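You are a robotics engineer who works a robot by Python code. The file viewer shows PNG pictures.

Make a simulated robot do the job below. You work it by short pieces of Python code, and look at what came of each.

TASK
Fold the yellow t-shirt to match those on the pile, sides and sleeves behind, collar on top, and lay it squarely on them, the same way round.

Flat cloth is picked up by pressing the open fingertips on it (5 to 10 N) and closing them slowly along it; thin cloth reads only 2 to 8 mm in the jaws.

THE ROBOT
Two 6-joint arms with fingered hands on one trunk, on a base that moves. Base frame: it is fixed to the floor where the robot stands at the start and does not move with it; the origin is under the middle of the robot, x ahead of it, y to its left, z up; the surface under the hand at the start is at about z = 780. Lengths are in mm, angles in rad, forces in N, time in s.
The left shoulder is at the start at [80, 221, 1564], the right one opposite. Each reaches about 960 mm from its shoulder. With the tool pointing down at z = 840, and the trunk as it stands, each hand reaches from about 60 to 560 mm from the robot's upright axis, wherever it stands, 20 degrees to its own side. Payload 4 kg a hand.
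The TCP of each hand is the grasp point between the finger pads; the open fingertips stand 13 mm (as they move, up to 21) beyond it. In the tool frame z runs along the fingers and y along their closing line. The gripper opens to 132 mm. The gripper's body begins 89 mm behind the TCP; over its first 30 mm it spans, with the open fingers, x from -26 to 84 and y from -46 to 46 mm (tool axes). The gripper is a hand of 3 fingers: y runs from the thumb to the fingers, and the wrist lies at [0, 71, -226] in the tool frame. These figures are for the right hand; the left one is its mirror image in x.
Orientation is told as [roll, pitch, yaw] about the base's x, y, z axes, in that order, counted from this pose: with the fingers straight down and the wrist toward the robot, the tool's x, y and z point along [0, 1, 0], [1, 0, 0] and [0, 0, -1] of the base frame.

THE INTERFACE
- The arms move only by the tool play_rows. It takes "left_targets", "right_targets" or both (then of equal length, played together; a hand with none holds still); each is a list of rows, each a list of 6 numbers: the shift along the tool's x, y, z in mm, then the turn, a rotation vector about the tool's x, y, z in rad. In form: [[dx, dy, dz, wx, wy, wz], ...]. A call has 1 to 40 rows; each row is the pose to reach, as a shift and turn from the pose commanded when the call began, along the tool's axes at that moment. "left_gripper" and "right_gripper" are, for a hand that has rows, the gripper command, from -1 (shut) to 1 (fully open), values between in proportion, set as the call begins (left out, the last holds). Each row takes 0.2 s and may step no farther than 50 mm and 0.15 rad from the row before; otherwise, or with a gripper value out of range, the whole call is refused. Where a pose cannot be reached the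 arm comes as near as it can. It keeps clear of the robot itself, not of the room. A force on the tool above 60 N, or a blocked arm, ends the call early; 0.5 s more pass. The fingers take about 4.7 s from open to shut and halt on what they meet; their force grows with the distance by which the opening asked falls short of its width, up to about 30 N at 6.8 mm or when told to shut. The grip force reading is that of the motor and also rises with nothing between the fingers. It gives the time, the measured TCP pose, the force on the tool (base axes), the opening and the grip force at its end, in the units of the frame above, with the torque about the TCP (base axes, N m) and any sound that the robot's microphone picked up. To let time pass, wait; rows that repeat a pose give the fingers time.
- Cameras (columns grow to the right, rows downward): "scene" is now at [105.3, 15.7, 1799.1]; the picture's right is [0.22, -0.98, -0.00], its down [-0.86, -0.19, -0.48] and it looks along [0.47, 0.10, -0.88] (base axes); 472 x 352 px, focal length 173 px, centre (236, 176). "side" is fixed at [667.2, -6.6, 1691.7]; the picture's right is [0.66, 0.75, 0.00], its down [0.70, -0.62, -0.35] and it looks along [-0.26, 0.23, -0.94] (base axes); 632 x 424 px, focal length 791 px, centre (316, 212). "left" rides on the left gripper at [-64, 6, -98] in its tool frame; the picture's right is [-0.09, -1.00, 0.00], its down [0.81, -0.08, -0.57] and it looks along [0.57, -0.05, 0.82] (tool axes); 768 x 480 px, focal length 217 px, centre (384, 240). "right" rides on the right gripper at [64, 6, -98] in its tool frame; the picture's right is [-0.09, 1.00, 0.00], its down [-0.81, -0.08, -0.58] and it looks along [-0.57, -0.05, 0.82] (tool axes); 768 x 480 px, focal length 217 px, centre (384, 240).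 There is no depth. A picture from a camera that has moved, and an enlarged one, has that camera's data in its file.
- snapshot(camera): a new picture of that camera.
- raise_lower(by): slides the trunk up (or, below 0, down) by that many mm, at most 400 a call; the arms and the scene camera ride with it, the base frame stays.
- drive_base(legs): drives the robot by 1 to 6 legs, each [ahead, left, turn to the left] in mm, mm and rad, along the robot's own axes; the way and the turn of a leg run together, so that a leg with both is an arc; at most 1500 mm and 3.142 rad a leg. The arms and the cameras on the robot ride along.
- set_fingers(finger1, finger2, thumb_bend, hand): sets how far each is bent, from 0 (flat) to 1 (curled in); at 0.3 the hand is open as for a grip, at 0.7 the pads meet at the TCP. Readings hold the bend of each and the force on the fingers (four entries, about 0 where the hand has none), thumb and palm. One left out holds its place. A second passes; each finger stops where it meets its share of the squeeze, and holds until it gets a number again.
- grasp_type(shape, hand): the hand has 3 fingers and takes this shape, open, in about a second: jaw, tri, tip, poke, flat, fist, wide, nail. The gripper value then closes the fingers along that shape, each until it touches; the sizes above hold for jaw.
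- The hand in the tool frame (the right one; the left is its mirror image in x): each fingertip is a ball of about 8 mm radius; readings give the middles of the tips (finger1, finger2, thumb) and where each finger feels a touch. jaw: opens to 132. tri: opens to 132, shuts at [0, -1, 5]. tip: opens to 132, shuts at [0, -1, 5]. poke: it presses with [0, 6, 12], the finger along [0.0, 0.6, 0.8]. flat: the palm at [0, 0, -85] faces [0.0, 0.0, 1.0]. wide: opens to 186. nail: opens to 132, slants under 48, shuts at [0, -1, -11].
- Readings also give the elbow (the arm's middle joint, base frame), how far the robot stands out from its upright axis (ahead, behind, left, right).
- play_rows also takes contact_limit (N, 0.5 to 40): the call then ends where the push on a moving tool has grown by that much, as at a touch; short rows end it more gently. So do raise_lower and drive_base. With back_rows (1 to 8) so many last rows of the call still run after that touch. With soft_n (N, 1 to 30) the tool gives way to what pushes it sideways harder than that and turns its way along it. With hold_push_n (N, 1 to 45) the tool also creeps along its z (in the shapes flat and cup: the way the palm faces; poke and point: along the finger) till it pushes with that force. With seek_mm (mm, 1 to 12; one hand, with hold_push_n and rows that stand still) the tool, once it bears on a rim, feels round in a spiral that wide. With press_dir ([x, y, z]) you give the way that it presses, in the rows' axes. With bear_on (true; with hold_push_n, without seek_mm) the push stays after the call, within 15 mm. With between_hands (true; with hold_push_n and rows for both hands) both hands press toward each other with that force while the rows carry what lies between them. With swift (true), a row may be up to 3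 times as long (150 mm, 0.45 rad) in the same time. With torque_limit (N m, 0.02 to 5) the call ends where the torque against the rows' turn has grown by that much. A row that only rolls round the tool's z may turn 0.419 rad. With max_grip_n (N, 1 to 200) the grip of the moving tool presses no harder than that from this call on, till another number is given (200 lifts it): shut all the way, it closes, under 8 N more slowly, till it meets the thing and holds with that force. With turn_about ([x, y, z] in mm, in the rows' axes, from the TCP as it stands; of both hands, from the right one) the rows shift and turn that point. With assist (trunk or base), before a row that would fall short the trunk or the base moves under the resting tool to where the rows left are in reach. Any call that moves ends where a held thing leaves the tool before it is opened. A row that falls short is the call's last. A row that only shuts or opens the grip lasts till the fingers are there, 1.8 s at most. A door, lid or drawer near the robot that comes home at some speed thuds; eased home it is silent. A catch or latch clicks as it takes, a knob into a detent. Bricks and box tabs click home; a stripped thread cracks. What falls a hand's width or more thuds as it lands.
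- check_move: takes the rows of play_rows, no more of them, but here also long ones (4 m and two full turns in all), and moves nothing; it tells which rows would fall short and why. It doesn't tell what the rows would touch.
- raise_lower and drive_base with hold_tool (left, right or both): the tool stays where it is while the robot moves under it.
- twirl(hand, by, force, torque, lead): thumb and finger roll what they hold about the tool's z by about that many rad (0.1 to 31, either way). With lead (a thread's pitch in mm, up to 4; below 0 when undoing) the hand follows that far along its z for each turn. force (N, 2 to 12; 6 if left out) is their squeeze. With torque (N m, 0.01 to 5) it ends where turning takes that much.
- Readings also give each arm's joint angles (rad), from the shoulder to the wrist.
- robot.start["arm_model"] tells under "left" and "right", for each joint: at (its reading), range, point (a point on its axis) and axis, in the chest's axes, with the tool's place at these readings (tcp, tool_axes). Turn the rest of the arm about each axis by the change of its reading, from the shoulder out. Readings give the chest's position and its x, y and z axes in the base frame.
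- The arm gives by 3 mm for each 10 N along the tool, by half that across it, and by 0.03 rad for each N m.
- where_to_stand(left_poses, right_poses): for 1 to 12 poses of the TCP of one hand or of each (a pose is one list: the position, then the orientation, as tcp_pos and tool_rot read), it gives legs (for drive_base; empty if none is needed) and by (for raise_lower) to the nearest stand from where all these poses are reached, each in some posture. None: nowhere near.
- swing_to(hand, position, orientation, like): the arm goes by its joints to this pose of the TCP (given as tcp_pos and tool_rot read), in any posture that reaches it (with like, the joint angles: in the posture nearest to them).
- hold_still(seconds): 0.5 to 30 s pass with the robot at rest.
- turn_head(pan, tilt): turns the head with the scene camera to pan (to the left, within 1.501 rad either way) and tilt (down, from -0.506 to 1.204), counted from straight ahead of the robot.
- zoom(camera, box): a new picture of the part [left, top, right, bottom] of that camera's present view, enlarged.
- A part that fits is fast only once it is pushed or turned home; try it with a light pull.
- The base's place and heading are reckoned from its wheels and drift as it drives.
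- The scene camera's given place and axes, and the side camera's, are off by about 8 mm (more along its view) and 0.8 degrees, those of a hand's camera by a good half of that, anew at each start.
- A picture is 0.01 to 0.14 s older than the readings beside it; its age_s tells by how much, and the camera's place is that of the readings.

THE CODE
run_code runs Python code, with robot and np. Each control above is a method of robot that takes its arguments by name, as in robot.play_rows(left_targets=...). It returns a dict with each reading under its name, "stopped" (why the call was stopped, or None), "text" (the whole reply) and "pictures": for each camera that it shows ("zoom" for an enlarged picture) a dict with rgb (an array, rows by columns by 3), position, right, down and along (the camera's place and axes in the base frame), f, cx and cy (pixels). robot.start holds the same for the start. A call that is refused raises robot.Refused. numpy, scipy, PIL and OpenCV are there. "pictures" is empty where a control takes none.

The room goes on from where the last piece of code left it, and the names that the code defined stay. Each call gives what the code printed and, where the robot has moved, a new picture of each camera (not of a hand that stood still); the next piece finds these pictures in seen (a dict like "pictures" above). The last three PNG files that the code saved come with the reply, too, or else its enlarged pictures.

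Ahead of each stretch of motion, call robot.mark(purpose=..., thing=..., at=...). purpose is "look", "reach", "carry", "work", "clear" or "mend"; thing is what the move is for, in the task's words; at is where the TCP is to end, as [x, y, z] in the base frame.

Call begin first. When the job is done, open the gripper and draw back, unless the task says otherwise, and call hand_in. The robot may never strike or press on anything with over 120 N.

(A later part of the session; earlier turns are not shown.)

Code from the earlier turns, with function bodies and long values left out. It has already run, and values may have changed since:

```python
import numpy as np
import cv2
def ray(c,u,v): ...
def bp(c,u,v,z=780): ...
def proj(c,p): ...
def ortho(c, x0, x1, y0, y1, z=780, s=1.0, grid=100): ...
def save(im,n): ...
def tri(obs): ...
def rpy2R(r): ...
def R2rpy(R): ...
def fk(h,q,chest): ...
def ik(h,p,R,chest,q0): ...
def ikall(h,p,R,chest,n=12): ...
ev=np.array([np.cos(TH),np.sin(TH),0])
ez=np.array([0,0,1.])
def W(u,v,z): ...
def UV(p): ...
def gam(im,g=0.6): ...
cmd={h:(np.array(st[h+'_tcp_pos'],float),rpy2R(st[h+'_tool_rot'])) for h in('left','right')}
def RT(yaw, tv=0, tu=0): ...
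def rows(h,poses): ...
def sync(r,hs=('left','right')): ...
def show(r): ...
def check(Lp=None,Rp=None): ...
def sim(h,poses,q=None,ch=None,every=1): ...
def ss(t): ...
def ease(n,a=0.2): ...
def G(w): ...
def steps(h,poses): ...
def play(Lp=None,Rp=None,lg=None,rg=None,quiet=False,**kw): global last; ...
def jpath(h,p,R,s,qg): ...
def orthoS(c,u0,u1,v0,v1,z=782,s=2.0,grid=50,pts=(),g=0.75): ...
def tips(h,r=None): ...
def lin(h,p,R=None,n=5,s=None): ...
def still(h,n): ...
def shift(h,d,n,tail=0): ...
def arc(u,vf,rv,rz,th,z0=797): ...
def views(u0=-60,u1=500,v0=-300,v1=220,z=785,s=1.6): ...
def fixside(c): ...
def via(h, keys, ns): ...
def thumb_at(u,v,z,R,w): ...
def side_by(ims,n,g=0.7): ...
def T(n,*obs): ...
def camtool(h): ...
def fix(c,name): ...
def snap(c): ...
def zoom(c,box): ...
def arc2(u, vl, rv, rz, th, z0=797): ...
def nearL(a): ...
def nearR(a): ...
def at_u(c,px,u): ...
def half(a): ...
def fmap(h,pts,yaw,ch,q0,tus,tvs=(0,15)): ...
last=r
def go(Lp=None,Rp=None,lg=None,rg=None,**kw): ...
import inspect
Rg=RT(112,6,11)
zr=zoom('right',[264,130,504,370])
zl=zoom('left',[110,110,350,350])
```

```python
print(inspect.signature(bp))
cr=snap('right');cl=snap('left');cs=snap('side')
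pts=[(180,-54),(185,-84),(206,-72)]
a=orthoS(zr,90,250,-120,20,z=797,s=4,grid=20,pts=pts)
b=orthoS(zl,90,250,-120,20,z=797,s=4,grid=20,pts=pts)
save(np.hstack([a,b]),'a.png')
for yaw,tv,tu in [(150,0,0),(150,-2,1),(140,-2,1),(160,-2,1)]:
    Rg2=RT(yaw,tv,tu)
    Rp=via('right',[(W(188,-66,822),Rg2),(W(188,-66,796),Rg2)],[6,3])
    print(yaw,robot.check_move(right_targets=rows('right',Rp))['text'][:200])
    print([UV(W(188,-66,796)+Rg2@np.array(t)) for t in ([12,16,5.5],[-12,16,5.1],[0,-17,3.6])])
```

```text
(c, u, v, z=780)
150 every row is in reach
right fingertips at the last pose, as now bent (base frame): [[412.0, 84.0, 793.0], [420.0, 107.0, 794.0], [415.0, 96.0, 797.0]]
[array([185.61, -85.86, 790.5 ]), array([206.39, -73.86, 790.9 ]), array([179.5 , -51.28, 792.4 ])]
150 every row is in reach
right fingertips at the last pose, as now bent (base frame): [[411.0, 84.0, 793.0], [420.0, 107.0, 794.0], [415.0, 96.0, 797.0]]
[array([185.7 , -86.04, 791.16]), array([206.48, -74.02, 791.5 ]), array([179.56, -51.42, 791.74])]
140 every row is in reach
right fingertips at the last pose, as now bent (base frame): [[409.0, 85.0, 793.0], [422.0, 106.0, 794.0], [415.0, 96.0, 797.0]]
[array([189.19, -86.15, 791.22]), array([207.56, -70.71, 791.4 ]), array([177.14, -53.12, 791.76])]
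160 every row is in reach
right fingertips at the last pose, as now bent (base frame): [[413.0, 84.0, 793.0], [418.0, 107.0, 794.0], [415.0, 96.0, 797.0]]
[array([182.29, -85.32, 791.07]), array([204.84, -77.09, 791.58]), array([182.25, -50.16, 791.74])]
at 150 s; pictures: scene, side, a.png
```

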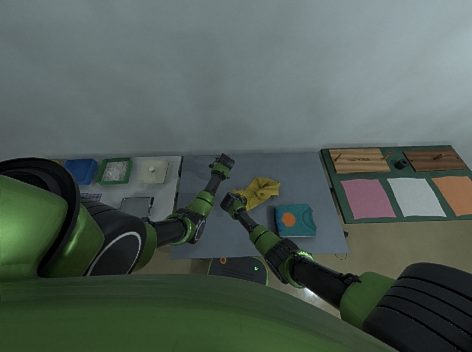

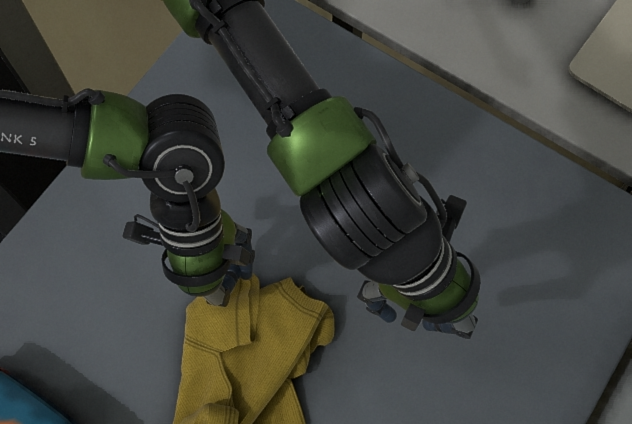

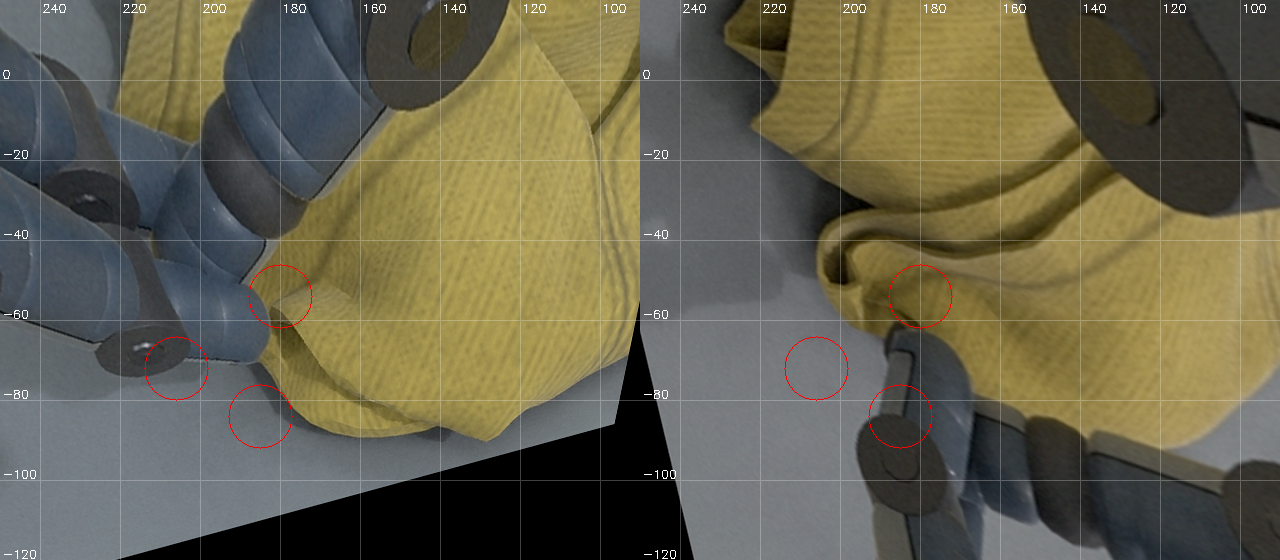

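```python
Rg2=RT(137,-1.5,1.5)
robot.mark(purpose='mend',thing='yellow t-shirt, near cuff',at=list(map(float,W(188,-62,796))))
Rp=via('right',[(W(188,-63,826),RT(130,0,4)),(W(188,-62,803),Rg2)],[4,4])
r=go(None,Rp,None,G(18))
print(tips('right'))
if r and r['ok']:
    r=play(None,still('right',5),hold_push_n=7)
    print(tips('right'))
zr=zoom('right',[264,130,504,370])
save(gam(zr['rgb'],0.7),'a.png')
zl=zoom('left',[110,110,350,350]);save(gam(zl['rgb'],0.7),'b.png')
```

```text
t 152.4 stopped None chest [3.4, 1.2, 1563.2]
left uvz [241.03 130.55 890.5 ] rot [  -0.3    0.2 -157.7] F [0.6, -0.2, 0.7] w 24.3 gf 0.1 q [-0.124, 0.213, 0.0, 1.213, -0.445, -0.841, -2.431]
   tips [[-11.7, 20.0, 4.7], [12.5, 21.6, 5.6], [0.2, -21.0, 4.0]] ff [0.1, 0.1, 0.1, 0.1, 0.1, 0.0]
right uvz [188.78 -62.46 804.1 ] rot [  0.   -2.1 151.1] F [0.0, -0.1, 0.4] w 18.6 gf 0.0 q [-0.888, 0.335, 0.0, 0.766, -0.749, -1.098, -1.396]
   tips [[11.8, 16.2, 5.3], [-11.6, 16.7, 6.0], [-0.3, -17.3, 4.2]] ff [0.0, 0.0, 0.1, 0.1, 0.0, 0.0]
[[191.36 -82.49 799.4 ]
 [208.81 -66.88 798.72]
 [177.29 -49.75 799.26]]
t 153.8 stopped None chest [2.6, 0.7, 1563.3]
left uvz [240.84 130.09 890.7 ] rot [  -0.3    0.2 -157.7] F [0.4, -0.2, 0.7] w 24.3 gf 0.1 q [-0.124, 0.213, 0.0, 1.21, -0.445, -0.84, -2.429]
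   tips [[-11.7, 20.0, 4.7], [12.5, 21.6, 5.6], [0.2, -21.0, 4.0]] ff [0.0, 0.0, 0.0, 0.0, 0.1, 0.1]
right uvz [189.14 -61.03 795.4 ] rot [ -0.2  -1.8 151. ] F [0.4, -1.9, 8.2] w 17.9 gf 0.1 q [-0.888, 0.37, 0.0, 0.679, -0.773, -1.059, -1.349]
   tips [[11.8, 16.2, 5.3], [-11.6, 16.7, 6.0], [0.0, -16.6, 2.6]] ff [0.0, 0.0, 0.0, 0.1, 0.0, 0.0]
[[191.76 -81.01 790.56]
 [209.17 -65.36 789.97]
 [177.84 -48.99 792.29]]
at 154 s; pictures: scene, right, side, a.png, b.png
```

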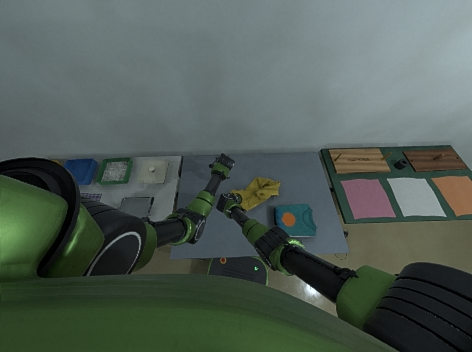

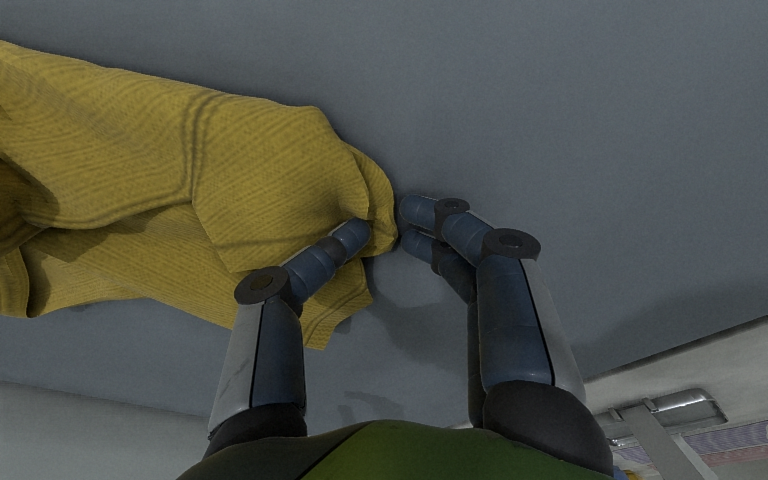

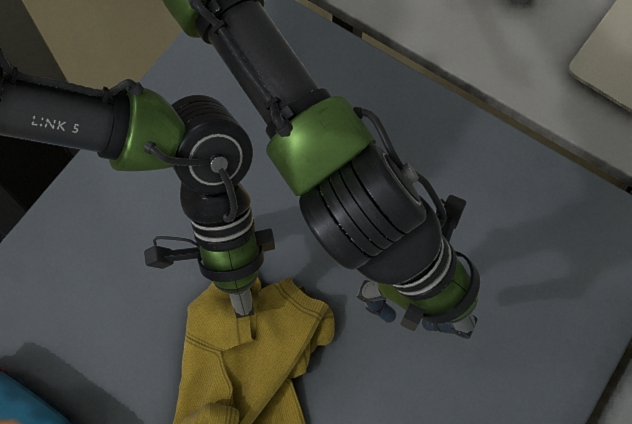

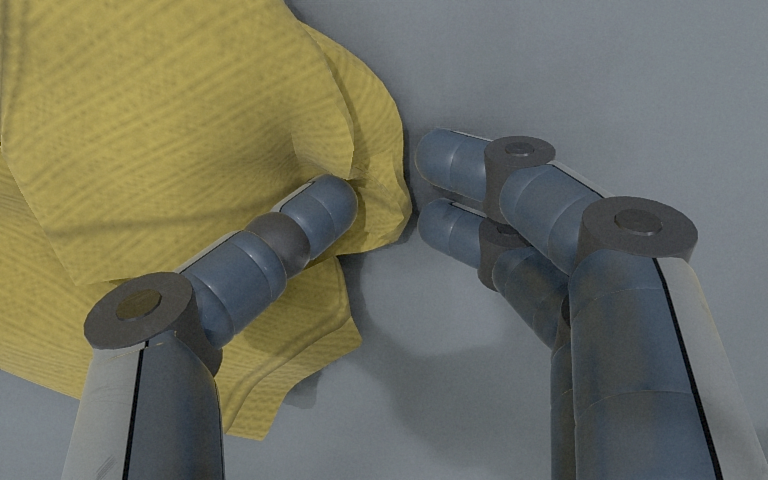

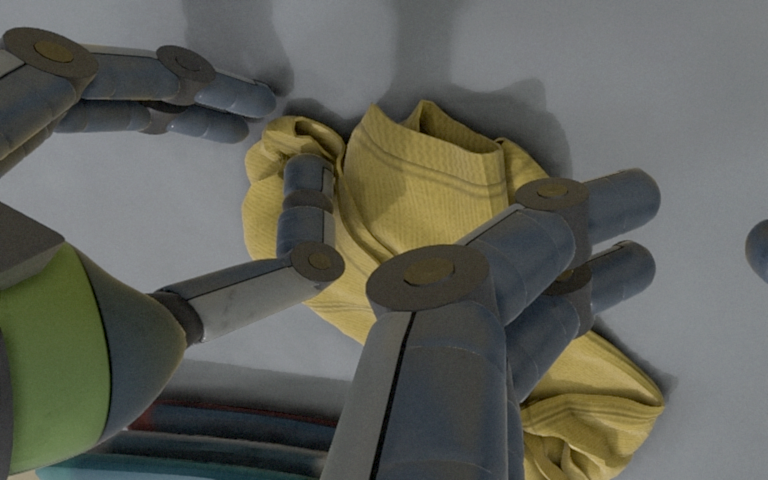

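```python
d=-(cmd['right'][1][:,1]);d[2]=0
r=play(None,shift('right',d*6,4,2),None,-1,hold_push_n=7)
print(tips('right'))
r=go(None,lin('right',cmd['right'][0]+ez*25-ev*8,None,3))
zr=zoom('right',[264,130,504,370])
save(gam(zr['rgb'],0.7),'a.png')
zl=zoom('left',[110,110,350,350]);save(gam(zl['rgb'],0.7),'b.png')
```

```text
t 155.6 stopped None chest [3.7, 1.1, 1563.1]
left uvz [240.86 130.82 890.4 ] rot [  -0.3    0.1 -157.7] F [0.8, -0.2, 0.5] w 24.3 gf 0.1 q [-0.122, 0.213, 0.0, 1.211, -0.445, -0.841, -2.431]
   tips [[-11.7, 20.0, 4.7], [12.5, 21.6, 5.6], [0.2, -21.0, 4.0]] ff [0.0, 0.0, 0.0, 0.1, 0.0, 0.1]
right uvz [184.98 -56.82 794.9 ] rot [ -0.2  -2.  151.1] F [0.7, 0.2, 2.7] w 0.0 gf 30.1 q [-0.874, 0.372, 0.0, 0.677, -0.771, -1.049, -1.361]
   tips [[12.9, 5.3, 4.5], [-11.9, 3.0, 4.7], [-0.7, -7.1, 3.0]] ff [0.1, 0.0, 0.1, 0.1, 0.0, 0.0]
[[179.3  -69.61 790.55]
 [195.84 -50.99 790.34]
 [180.72 -51.23 791.66]]
t 156.7 stopped None chest [3.5, 1.2, 1563.2]
left uvz [241.   130.65 890.4 ] rot [  -0.3    0.1 -157.7] F [0.7, 0.0, 0.5] w 24.3 gf 0.0 q [-0.122, 0.213, 0.0, 1.211, -0.445, -0.841, -2.431]
   tips [[-11.7, 20.0, 4.7], [12.5, 21.6, 5.6], [0.2, -21.0, 4.0]] ff [0.0, 0.1, 0.0, 0.1, 0.1, 0.1]
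right uvz [184.64 -65.67 818.7 ] rot [ -0.1  -2.1 151.1] F [0.6, -0.2, 0.0] w 0.0 gf 30.3 q [-0.885, 0.281, 0.0, 0.899, -0.724, -1.154, -1.456]
   tips [[12.9, 5.3, 4.5], [-11.9, 3.0, 4.7], [-0.7, -7.1, 3.0]] ff [0.0, 0.0, 0.0, 0.0, 0.0, 0.0]
at 157 s; pictures: scene, right, side, a.png, b.png
```

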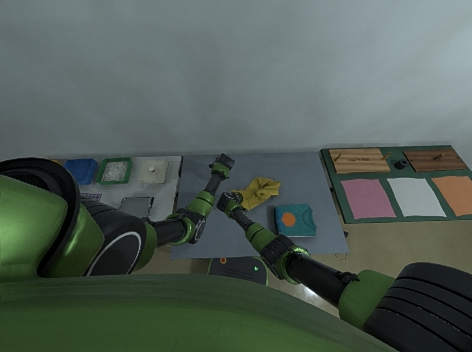

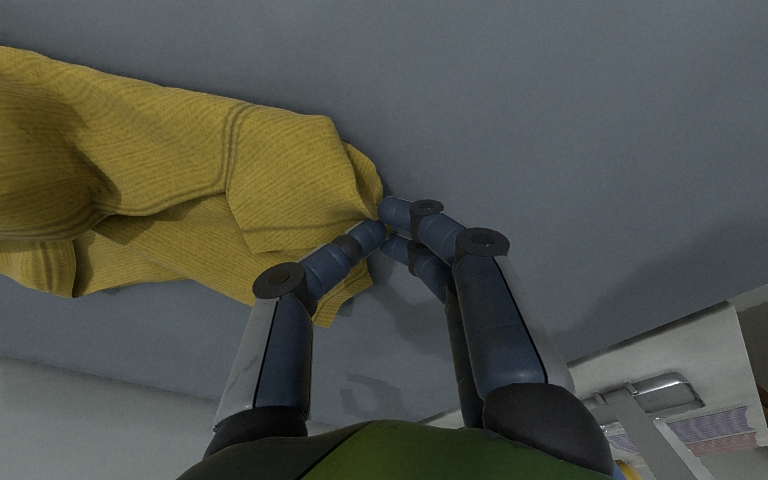

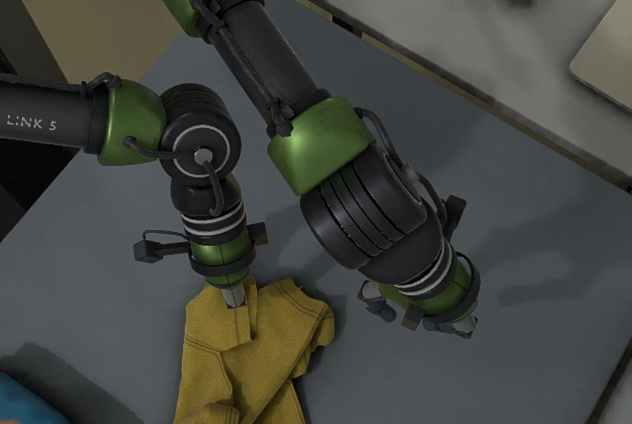

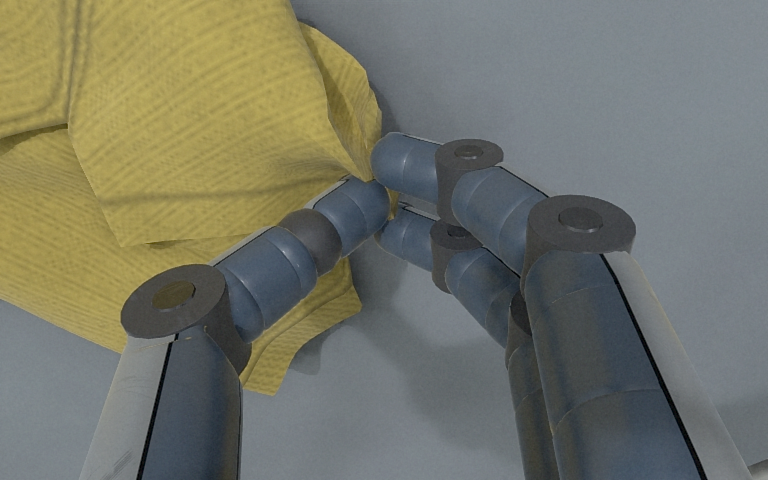

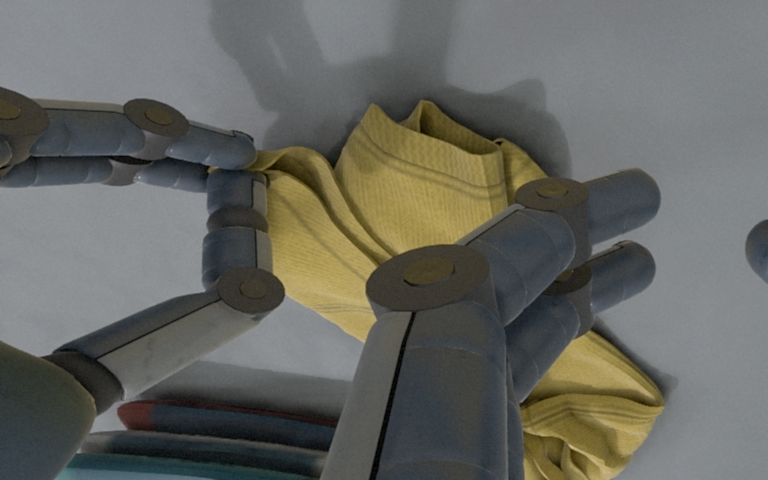

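```python
robot.mark(purpose='mend',thing='yellow t-shirt, near sleeve drawn out',at=list(map(float,W(135,-205,830))))
Rp=via('right',[(W(168,-125,875),RT(140,10,5)),(W(135,-205,832),RT(145,22,8))],[5,6])
Lp=lin('left',W(205,78,852),RT(-172),11,s=np.r_[0,0,0,ease(8,0.3)])
r=go(Lp,Rp,G(18),None)
cs=snap('side');cl=snap('left');cr=snap('right')
zl=zoom('left',[234,100,534,400]);save(gam(zl['rgb'],0.7),'b.png')
zc=robot.zoom(camera='scene',box=[205,155,315,245])['pictures']['zoom']
save(gam(cv2.resize(zc['rgb'],None,fx=2,fy=2,interpolation=cv2.INTER_CUBIC),0.7),'c.png')
```

```text
t 160.2 stopped None chest [2.3, -0.1, 1563.2]
left uvz [205.5   77.73 852.2 ] rot [  -0.3    0.2 -157.7] F [1.1, -0.2, 0.3] w 17.5 gf 0.0 q [-0.246, 0.152, 0.0, 1.175, -0.562, -0.813, -2.222]
   tips [[-12.2, 16.8, 4.7], [12.3, 16.6, 4.5], [0.3, -18.0, 4.1]] ff [0.0, 0.1, 0.0, 0.0, 0.0, 0.1]
right uvz [ 134.23 -206.03  830.5 ] rot [-19.2  13.3 158.8] F [1.2, 0.6, -1.1] w 0.0 gf 29.9 q [-1.216, -0.318, 0.0, 1.471, -1.094, -1.112, -0.962]
   tips [[12.9, 5.3, 4.5], [-11.9, 3.0, 4.7], [-0.7, -7.1, 3.0]] ff [0.0, 0.0, 0.0, 0.0, 0.0, 0.1]
at 160 s; pictures: scene, right, left, side, b.png, c.png
```

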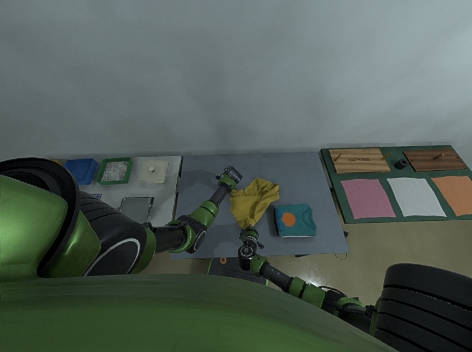

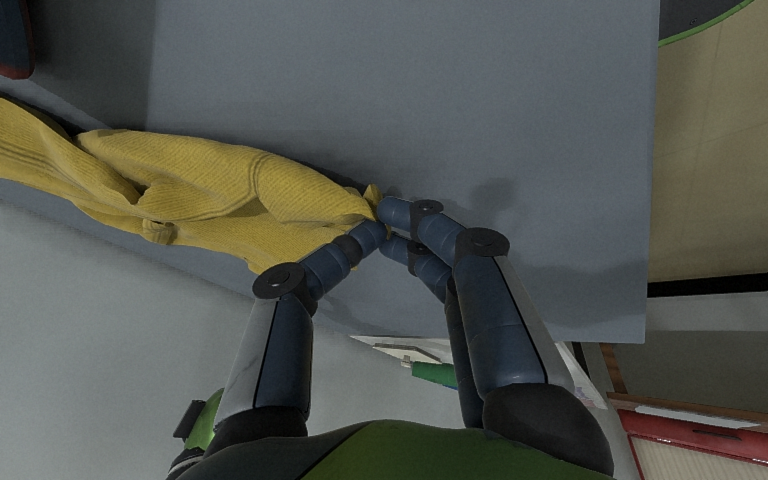

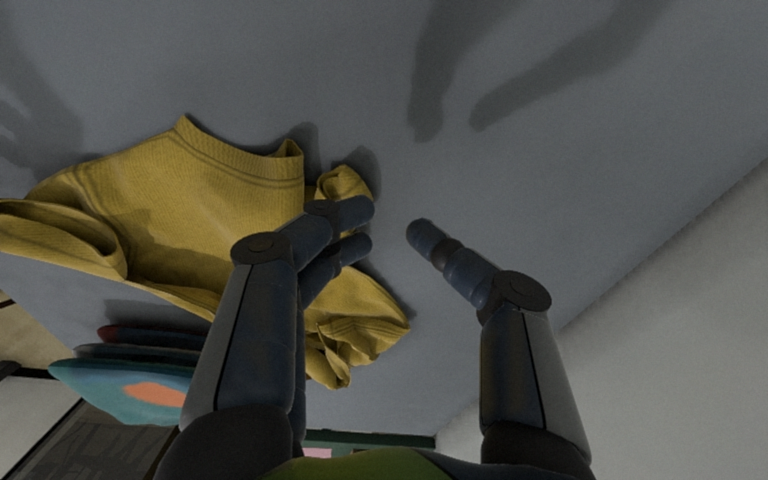

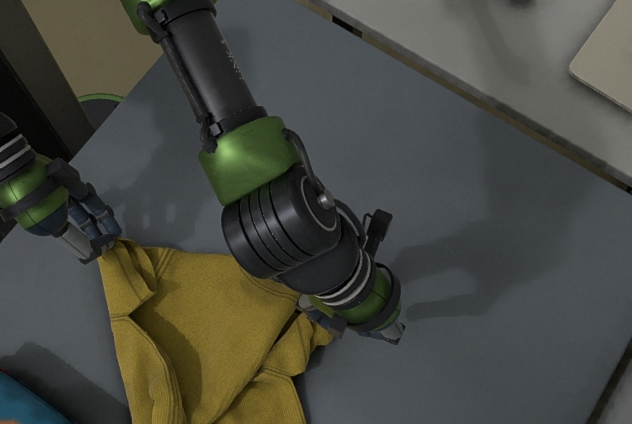

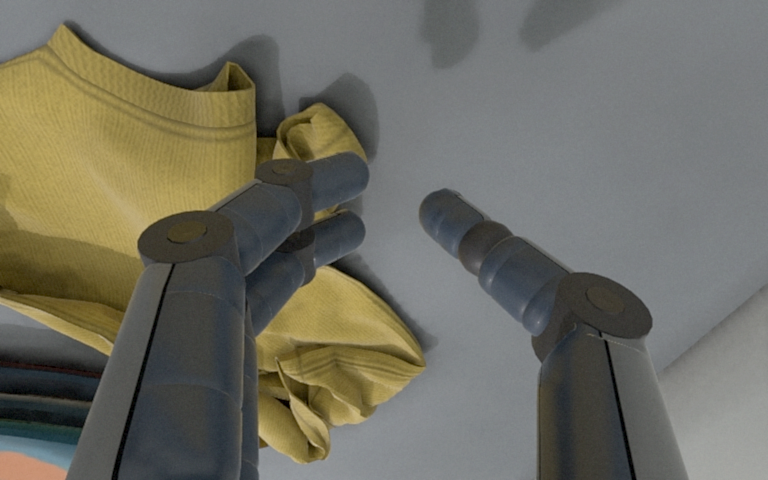

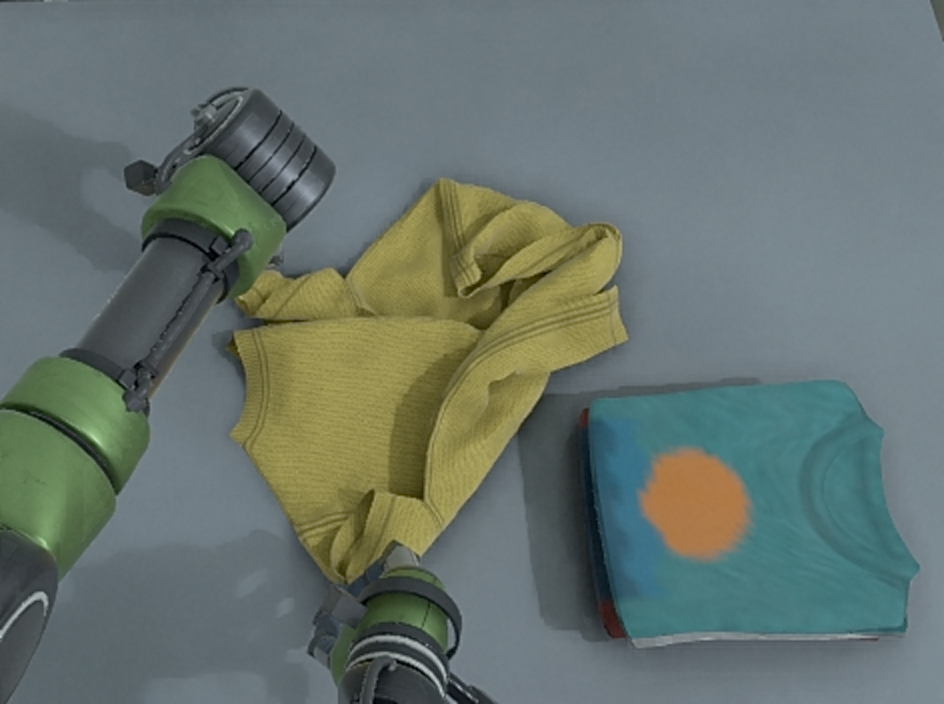

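```python
zl=zoom('left',[290,140,410,260]);save(gam(zl['rgb'],0.7),'a.png')
zs=zoom('side',[260,270,380,390]);save(gam(zs['rgb'],0.7),'b.png')
zc=robot.zoom(camera='scene',box=[226,178,254,200])['pictures']['zoom']
save(gam(cv2.resize(zc['rgb'],None,fx=2,fy=2,interpolation=cv2.INTER_CUBIC),0.7),'c.png')
print(zl['rgb'].shape,zs['rgb'].shape,zc['rgb'].shape)
```

```text
(480, 768, 3) (424, 632, 3) (352, 472, 3)
at 160 s; pictures: a.png, b.png, c.png
```

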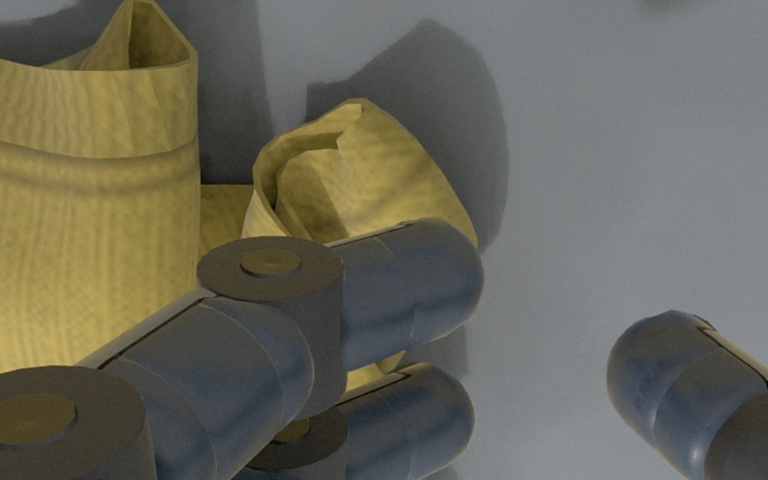

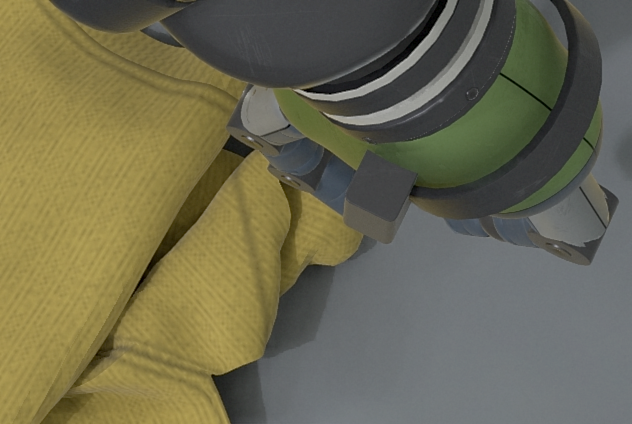

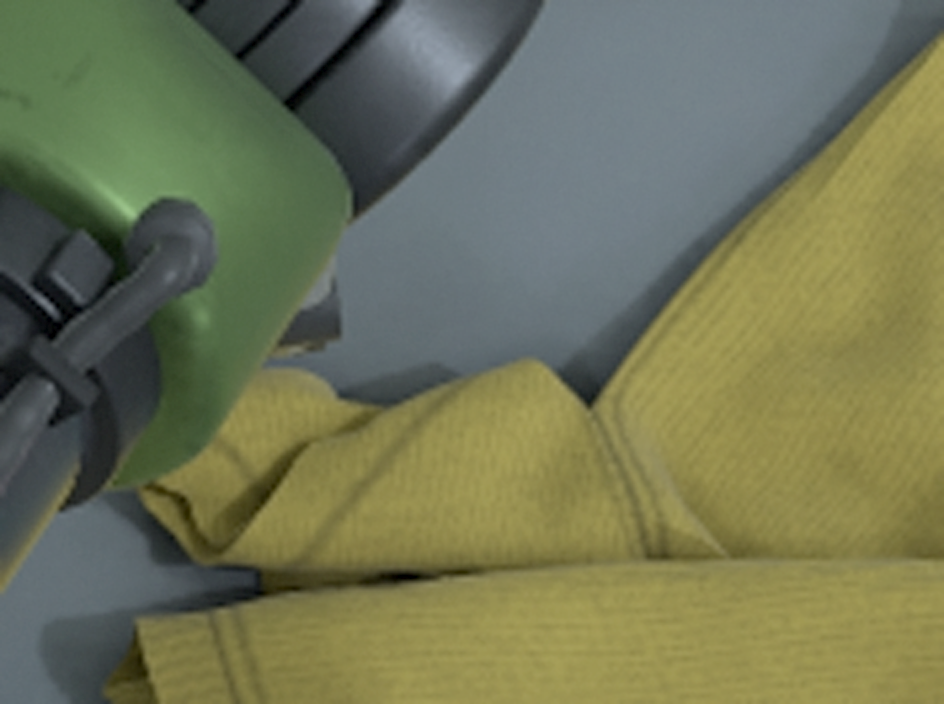

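```python
zc2=dict(zc)
T('far cuff top corner',(zl,355,101),(zc,141/2,489/2))
T('roll',(zl,254,170),(zc,218/2,560/2))
T('pleat edge',(zl,197,65),(zc,137/2,619/2))
T('far neck',(zl,137,2),(zc,105/2,690/2))
T('shoulder edge',(zl,225,184),(zc,260/2,580/2))
a=orthoS(zl,150,250,0,100,z=797,s=6,grid=10)
b=orthoS(zc,150,250,0,100,z=797,s=6,grid=10)
save(np.hstack([a,b]),'a.png')
print(tips('left'))
```

```text
far cuff top corner [215.36  39.58 783.6 ] [0.0, 0.0]
roll [199.91  22.36 788.8 ] [0.6, 0.6]
pleat edge [216.34  10.84 787.  ] [0.1, 0.1]
far neck [223.12  -1.68 781.4 ] [0.2, 0.2]
shoulder edge [193.23  17.37 787.  ] [1.2, 1.2]
[[215.23  59.38 847.51]
 [191.01  63.04 847.59]
 [207.77  95.6  848.15]]
at 160 s; pictures: a.png
```

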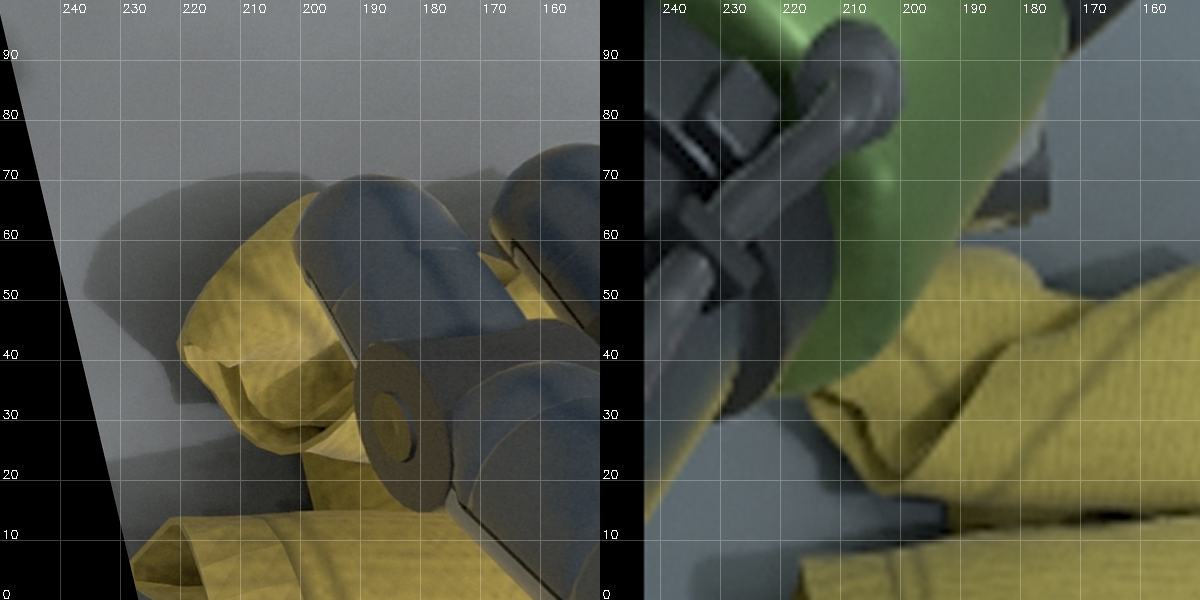

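```python
Rl=RT(-175,-2,0)
robot.mark(purpose='mend',thing='yellow t-shirt, far cuff',at=list(map(float,W(207,50,796))))
Lp=via('left',[(W(207,53,830),Rl),(W(207,50,803),Rl)],[3,3])
r=go(Lp,None,G(18),None,quiet=True)
print(tips('left'))
if r and r['ok']:
    r=play(still('left',5),None,hold_push_n=7)
    print(tips('left'))
zl=zoom('left',[284,130,484,330]);save(gam(zl['rgb'],0.7),'a.png')
```

```text
[[217.58  32.06 798.98]
 [193.2   34.48 799.06]
 [208.28  67.85 798.44]]
t 163.6 stopped None chest [1.3, -0.2, 1563.2]
left uvz [206.75  49.98 796.8 ] rot [  -0.1   -1.9 -160.6] F [0.3, 0.1, 6.0] w 18.2 gf 0.1 q [-0.257, 0.168, 0.0, 0.981, -0.599, -0.663, -2.161]
   tips [[-12.2, 16.8, 4.7], [12.3, 16.6, 4.5], [0.3, -18.0, 4.1]] ff [0.1, 0.1, 0.0, 0.1, 0.1, 0.0]
right uvz [ 134.23 -206.44  831.  ] rot [-19.2  13.3 158.8] F [1.2, 0.4, -1.0] w 0.0 gf 29.9 q [-1.215, -0.318, 0.0, 1.473, -1.094, -1.11, -0.963]
   tips [[12.9, 5.3, 4.5], [-11.9, 3.0, 4.7], [-0.7, -7.1, 3.0]] ff [0.0, 0.0, 0.0, 0.0, 0.0, 0.0]
[[217.37  32.   792.68]
 [192.99  34.43 792.83]
 [208.07  67.79 792.11]]
at 164 s; pictures: scene, left, side, a.png
```

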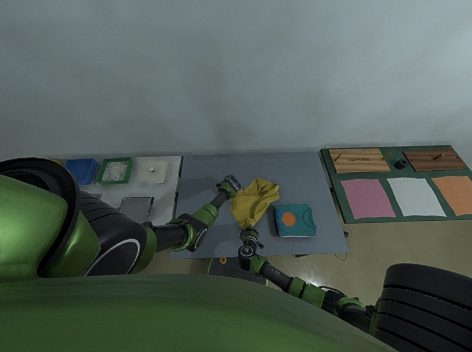

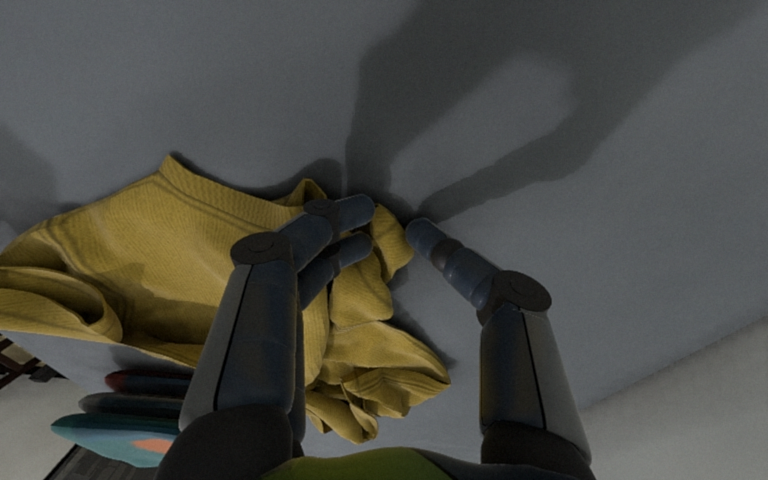

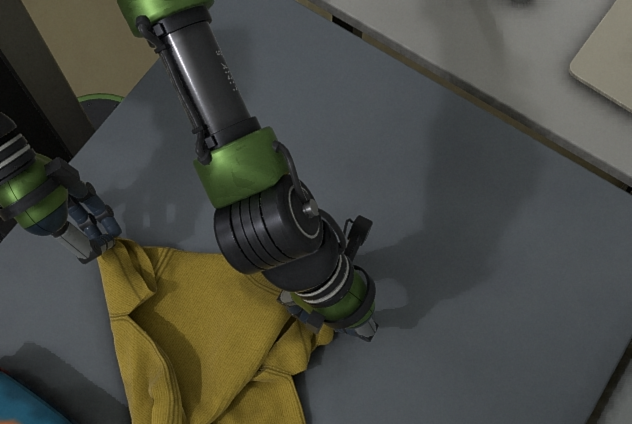

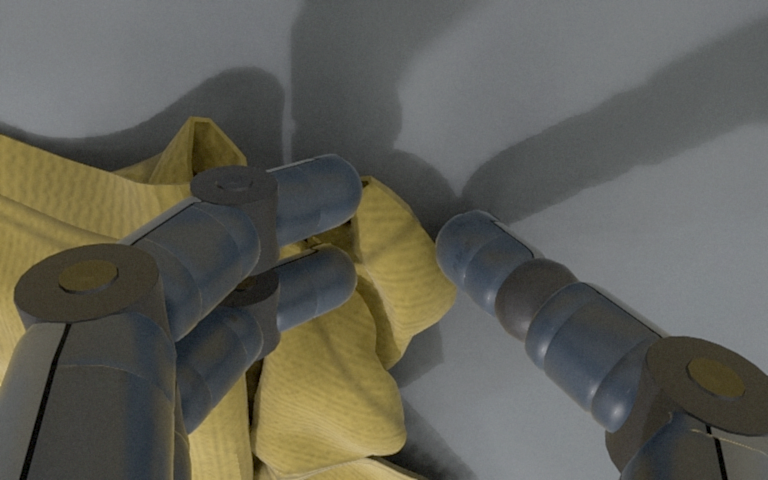

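```python
r=play(still('left',6),None,-1,None,hold_push_n=7)
print(tips('left'))
r=go(lin('left',cmd['left'][0]+ez*28+ev*30,None,4),None)
zl=zoom('left',[234,100,534,400]);save(gam(zl['rgb'],0.7),'a.png')
```

```text
t 166.2 stopped None chest [1.5, -0.3, 1563.2]
left uvz [206.8   49.79 795.6 ] rot [  -0.1   -1.8 -160.6] F [0.3, -0.4, 5.5] w 0.0 gf 29.9 q [-0.257, 0.168, 0.0, 0.977, -0.606, -0.658, -2.154]
   tips [[-11.9, -2.2, 3.6], [11.4, 5.8, 3.6], [0.7, -2.8, 3.1]] ff [0.1, 0.1, 0.1, 0.1, 0.0, 0.0]
right uvz [ 134.11 -206.37  831.  ] rot [-19.2  13.3 158.8] F [1.2, 0.4, -0.9] w 0.0 gf 29.3 q [-1.215, -0.318, 0.0, 1.473, -1.094, -1.11, -0.963]
   tips [[12.9, 5.3, 4.5], [-11.9, 3.0, 4.7], [-0.7, -7.1, 3.0]] ff [0.0, 0.0, 0.0, 0.0, 0.0, 0.0]
[[218.84  50.79 791.96]
 [194.91  44.94 792.16]
 [206.35  52.54 792.41]]
t 167.6 stopped None chest [2.4, 0.0, 1563.2]
left uvz [207.15  80.2  821.3 ] rot [  -0.3   -1.8 -160.6] F [0.8, -0.1, 0.0] w 0.0 gf 29.8 q [-0.223, 0.208, 0.0, 1.009, -0.541, -0.703, -2.255]
   tips [[-11.9, -2.2, 3.6], [11.4, 5.8, 3.6], [0.7, -2.8, 3.1]] ff [0.0, 0.0, 0.0, 0.0, 0.0, 0.0]
right uvz [ 134.21 -206.34  831.1 ] rot [-19.2  13.3 158.8] F [1.2, 0.4, -1.1] w 0.0 gf 30.0 q [-1.216, -0.318, 0.0, 1.475, -1.094, -1.114, -0.963]
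   tips [[12.9, 5.3, 4.5], [-11.9, 3.0, 4.7], [-0.7, -7.1, 3.0]] ff [0.0, 0.0, 0.0, 0.1, 0.0, 0.0]
at 168 s; pictures: scene, left, side, a.png
```

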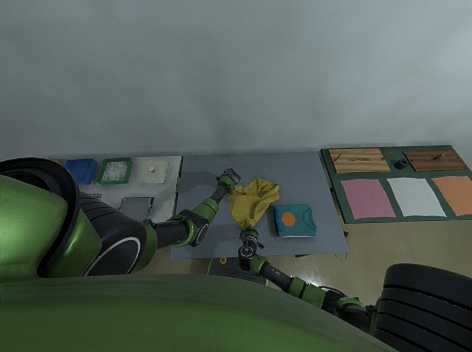

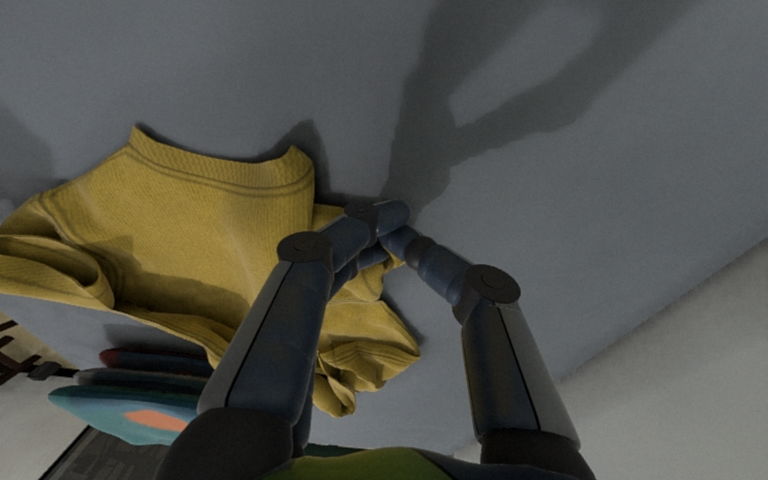

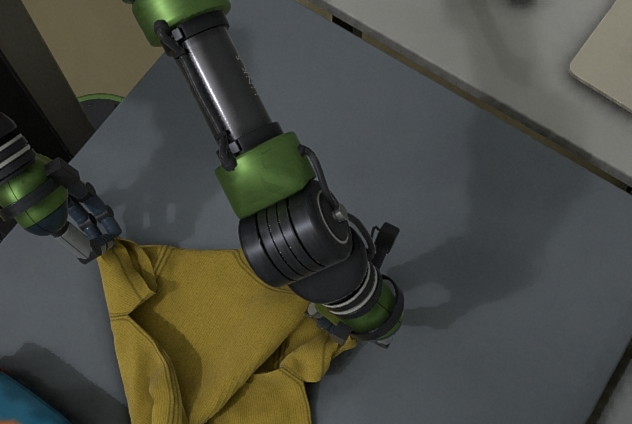

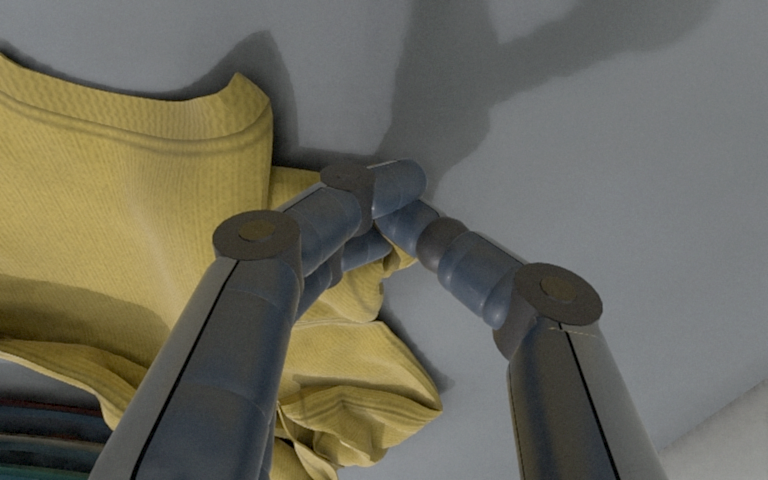

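```python
ch=np.array(last['chest position'])-[0,0,120]
for h,ps in (('left',[(W(207,80,821),RT(-175,-2)),(W(140,225,830),RT(-175,-5)),(W(335,225,815),RT(-175,-10))]),
             ('right',[(W(134,-206,831),RT(145,22,8)),(W(135,-275,830),RT(130,15,10)),(W(335,-285,815),RT(120,5,40)),(W(335,-285,815),RT(120,5,25))])):
    sim(h,ps,ch=ch)
robot.mark(purpose='mend',thing='yellow t-shirt, spread by its cuffs',at=list(map(float,W(140,225,830))))
r=robot.raise_lower(by=-120,hold_tool='both');last=r;show(r);sync(r)
Lp=via('left',[(W(175,150,850),RT(-175,-4)),(W(142,222,828),RT(-175,-6))],[6,6])
Rp=lin('right',W(138,-258,826),RT(130,16,10),12)
r=go(Lp,Rp)
cs=snap('side')
zc=robot.zoom(camera='scene',box=[180,140,330,265])['pictures']['zoom']
save(gam(cv2.resize(zc['rgb'],None,fx=2,fy=2,interpolation=cv2.INTER_CUBIC),0.7),'c.png')
```

```text
left 0 err 0.0 [-0.22  0.12  1.48 -0.38 -1.05 -2.49] tcp [207.  80. 821.] wrist [ 201.   17. 1049.]
left 1 err 0.0 [-0.2   0.73  0.56 -0.43 -0.8  -2.39] tcp [140. 225. 830.] wrist [ 134.  175. 1061.]
left 2 err 0.0 [ 0.13  0.56  0.83 -0.15 -0.88 -2.88] tcp [335. 225. 815.] wrist [ 329.  195. 1049.]
right 0 err 0.0 [-1.21 -0.42  1.92 -0.98 -1.28 -1.28] tcp [ 134. -206.  831.] wrist [ 143. -346. 1022.]
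right 1 err 0.0 [-1.36 -0.46  2.   -0.78 -1.59 -1.06] tcp [ 135. -275.  830.] wrist [ 149. -379. 1042.]
right 2 err 0.0 [-1.37 -0.2   1.75 -0.35 -1.31 -0.81] tcp [ 335. -285.  815.] wrist [ 237. -339. 1023.]
right 3 err 0.0 [-1.44 -0.07  1.67 -0.45 -1.62 -0.84] tcp [ 335. -285.  815.] wrist [ 295. -340. 1041.]
t 169.9 stopped None chest [2.1, -0.2, 1444.1]
left uvz [206.95  79.74 822.3 ] rot [  -0.3   -1.7 -160.6] F [1.0, 0.0, 0.4] w 0.0 gf 30.3 q [-0.223, 0.11, 0.0, 1.499, -0.393, -1.056, -2.484]
   tips [[-11.9, -2.2, 3.6], [11.4, 5.8, 3.6], [0.7, -2.8, 3.1]] ff [0.0, 0.1, 0.0, 0.0, 0.1, 0.0]
right uvz [ 134.11 -205.96  831.  ] rot [-19.2  13.3 158.8] F [1.0, 0.5, -1.0] w 0.0 gf 30.0 q [-1.215, -0.429, 0.0, 1.92, -0.979, -1.283, -1.274]
   tips [[12.9, 5.3, 4.5], [-11.9, 3.0, 4.7], [-0.7, -7.1, 3.0]] ff [0.0, 0.1, 0.0, 0.0, 0.1, 0.0]
t 173.0 stopped None chest [3.1, -0.4, 1444.1]
left uvz [141.43 221.71 826.4 ] rot [  -0.6   -6.  -161.1] F [-1.4, -0.8, 0.4] w 0.0 gf 30.3 q [-0.199, 0.7, 0.0, 0.618, -0.401, -0.833, -2.417]
   tips [[-11.9, -2.2, 3.6], [11.4, 5.8, 3.6], [0.3, -1.8, 2.8]] ff [0.0, 0.0, 0.1, 0.0, 0.1, 0.0]
right uvz [ 138.48 -257.87  825.9 ] rot [-18.7   2.8 145. ] F [2.8, 1.0, -0.8] w 0.0 gf 30.7 q [-1.326, -0.44, 0.0, 1.969, -0.806, -1.555, -1.066]
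   tips [[11.7, 4.3, 4.8], [-11.9, 3.0, 4.7], [-0.7, -7.1, 3.0]] ff [0.0, 0.1, 0.1, 0.1, 0.0, 0.0]
at 173 s; pictures: scene, right, left, side, c.png
```

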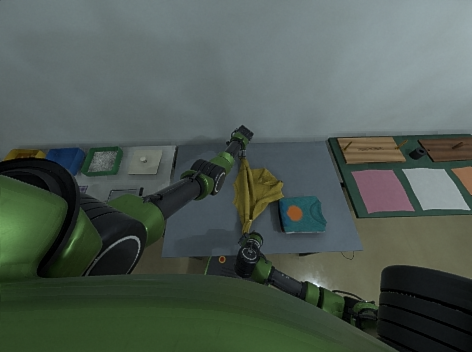

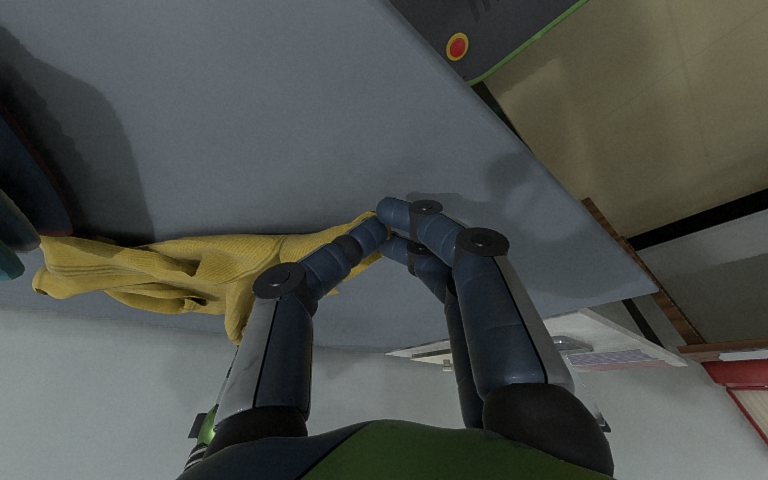

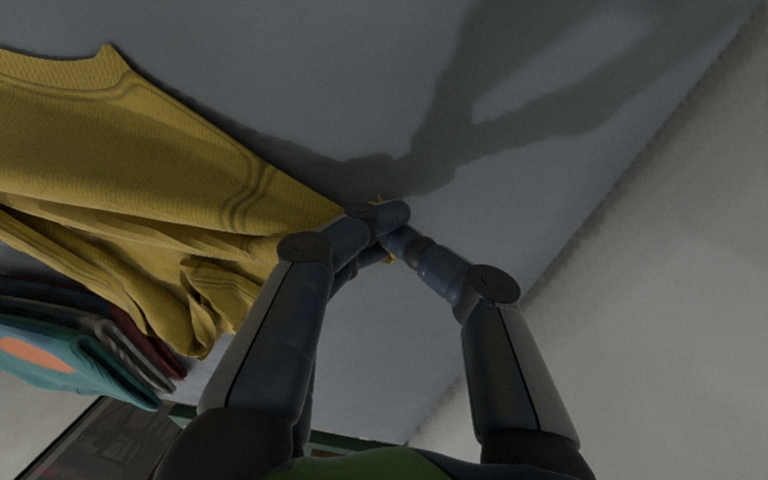

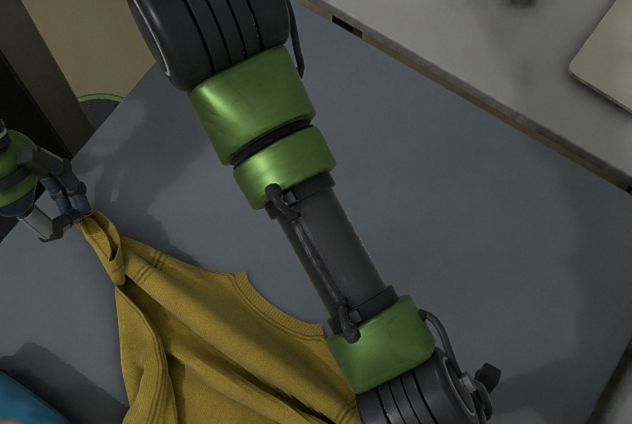

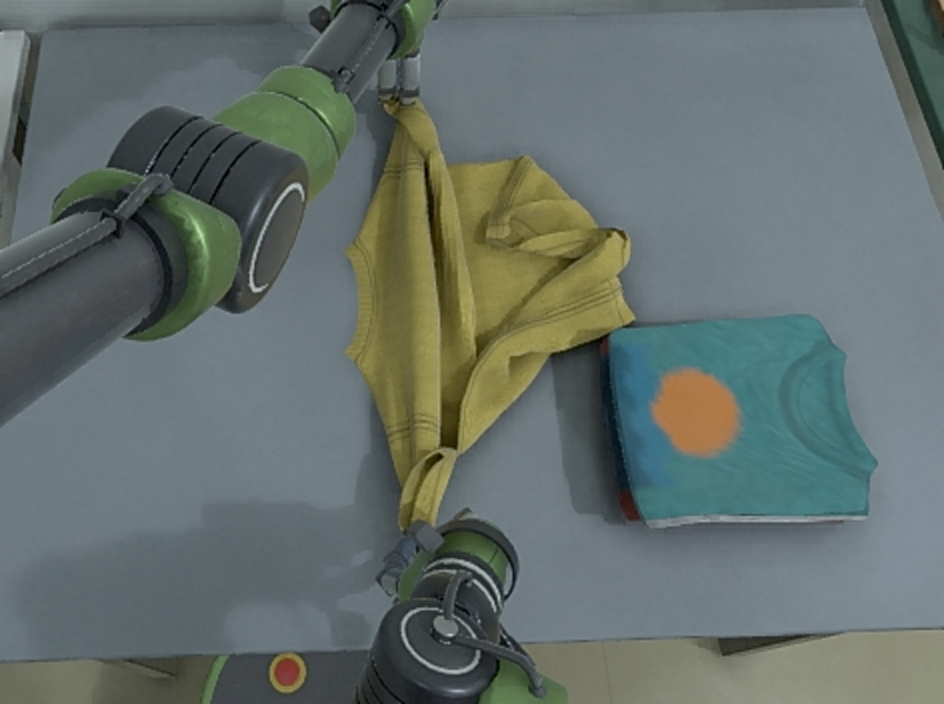

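```python
robot.mark(purpose='mend',thing='yellow t-shirt, slid left by its cuffs',at=list(map(float,W(365,215,808))))
Lp=via('left',[(W(160,218,810),RT(-175,-7)),(W(240,217,807),RT(-175,-9))],[3,5])
Rp=via('right',[(W(158,-257,809),RT(128,14,13)),(W(240,-258,806),RT(124,10,25))],[3,5])
r=go(Lp,Rp)
cs=snap('side')
zc=robot.zoom(camera='scene',box=[170,140,320,265])['pictures']['zoom']
save(gam(cv2.resize(zc['rgb'],None,fx=2,fy=2,interpolation=cv2.INTER_CUBIC),0.7),'c.png')
```

```text
t 175.2 stopped None chest [2.9, 0.4, 1444.1]
left uvz [240.2  216.99 805.7 ] rot [  -0.9   -9.1 -160.9] F [-0.9, -0.7, 0.2] w 0.0 gf 30.3 q [-0.037, 0.586, 0.0, 0.763, -0.264, -0.86, -2.656]
   tips [[-11.9, -2.2, 3.6], [11.4, 5.8, 3.6], [0.3, -1.8, 2.8]] ff [0.0, 0.0, 0.0, 0.1, 0.1, 0.0]
right uvz [ 241.07 -256.87  805.8 ] rot [-22.9 -14.  143.1] F [3.2, 0.4, -0.6] w 0.0 gf 30.3 q [-1.314, -0.29, 0.0, 1.829, -0.569, -1.436, -0.946]
   tips [[11.7, 4.3, 4.8], [-12.5, 2.0, 5.2], [-0.9, -7.6, 2.1]] ff [0.0, 0.0, 0.1, 0.0, 0.0, 0.1]
at 176 s; pictures: scene, right, left, side, c.png
```

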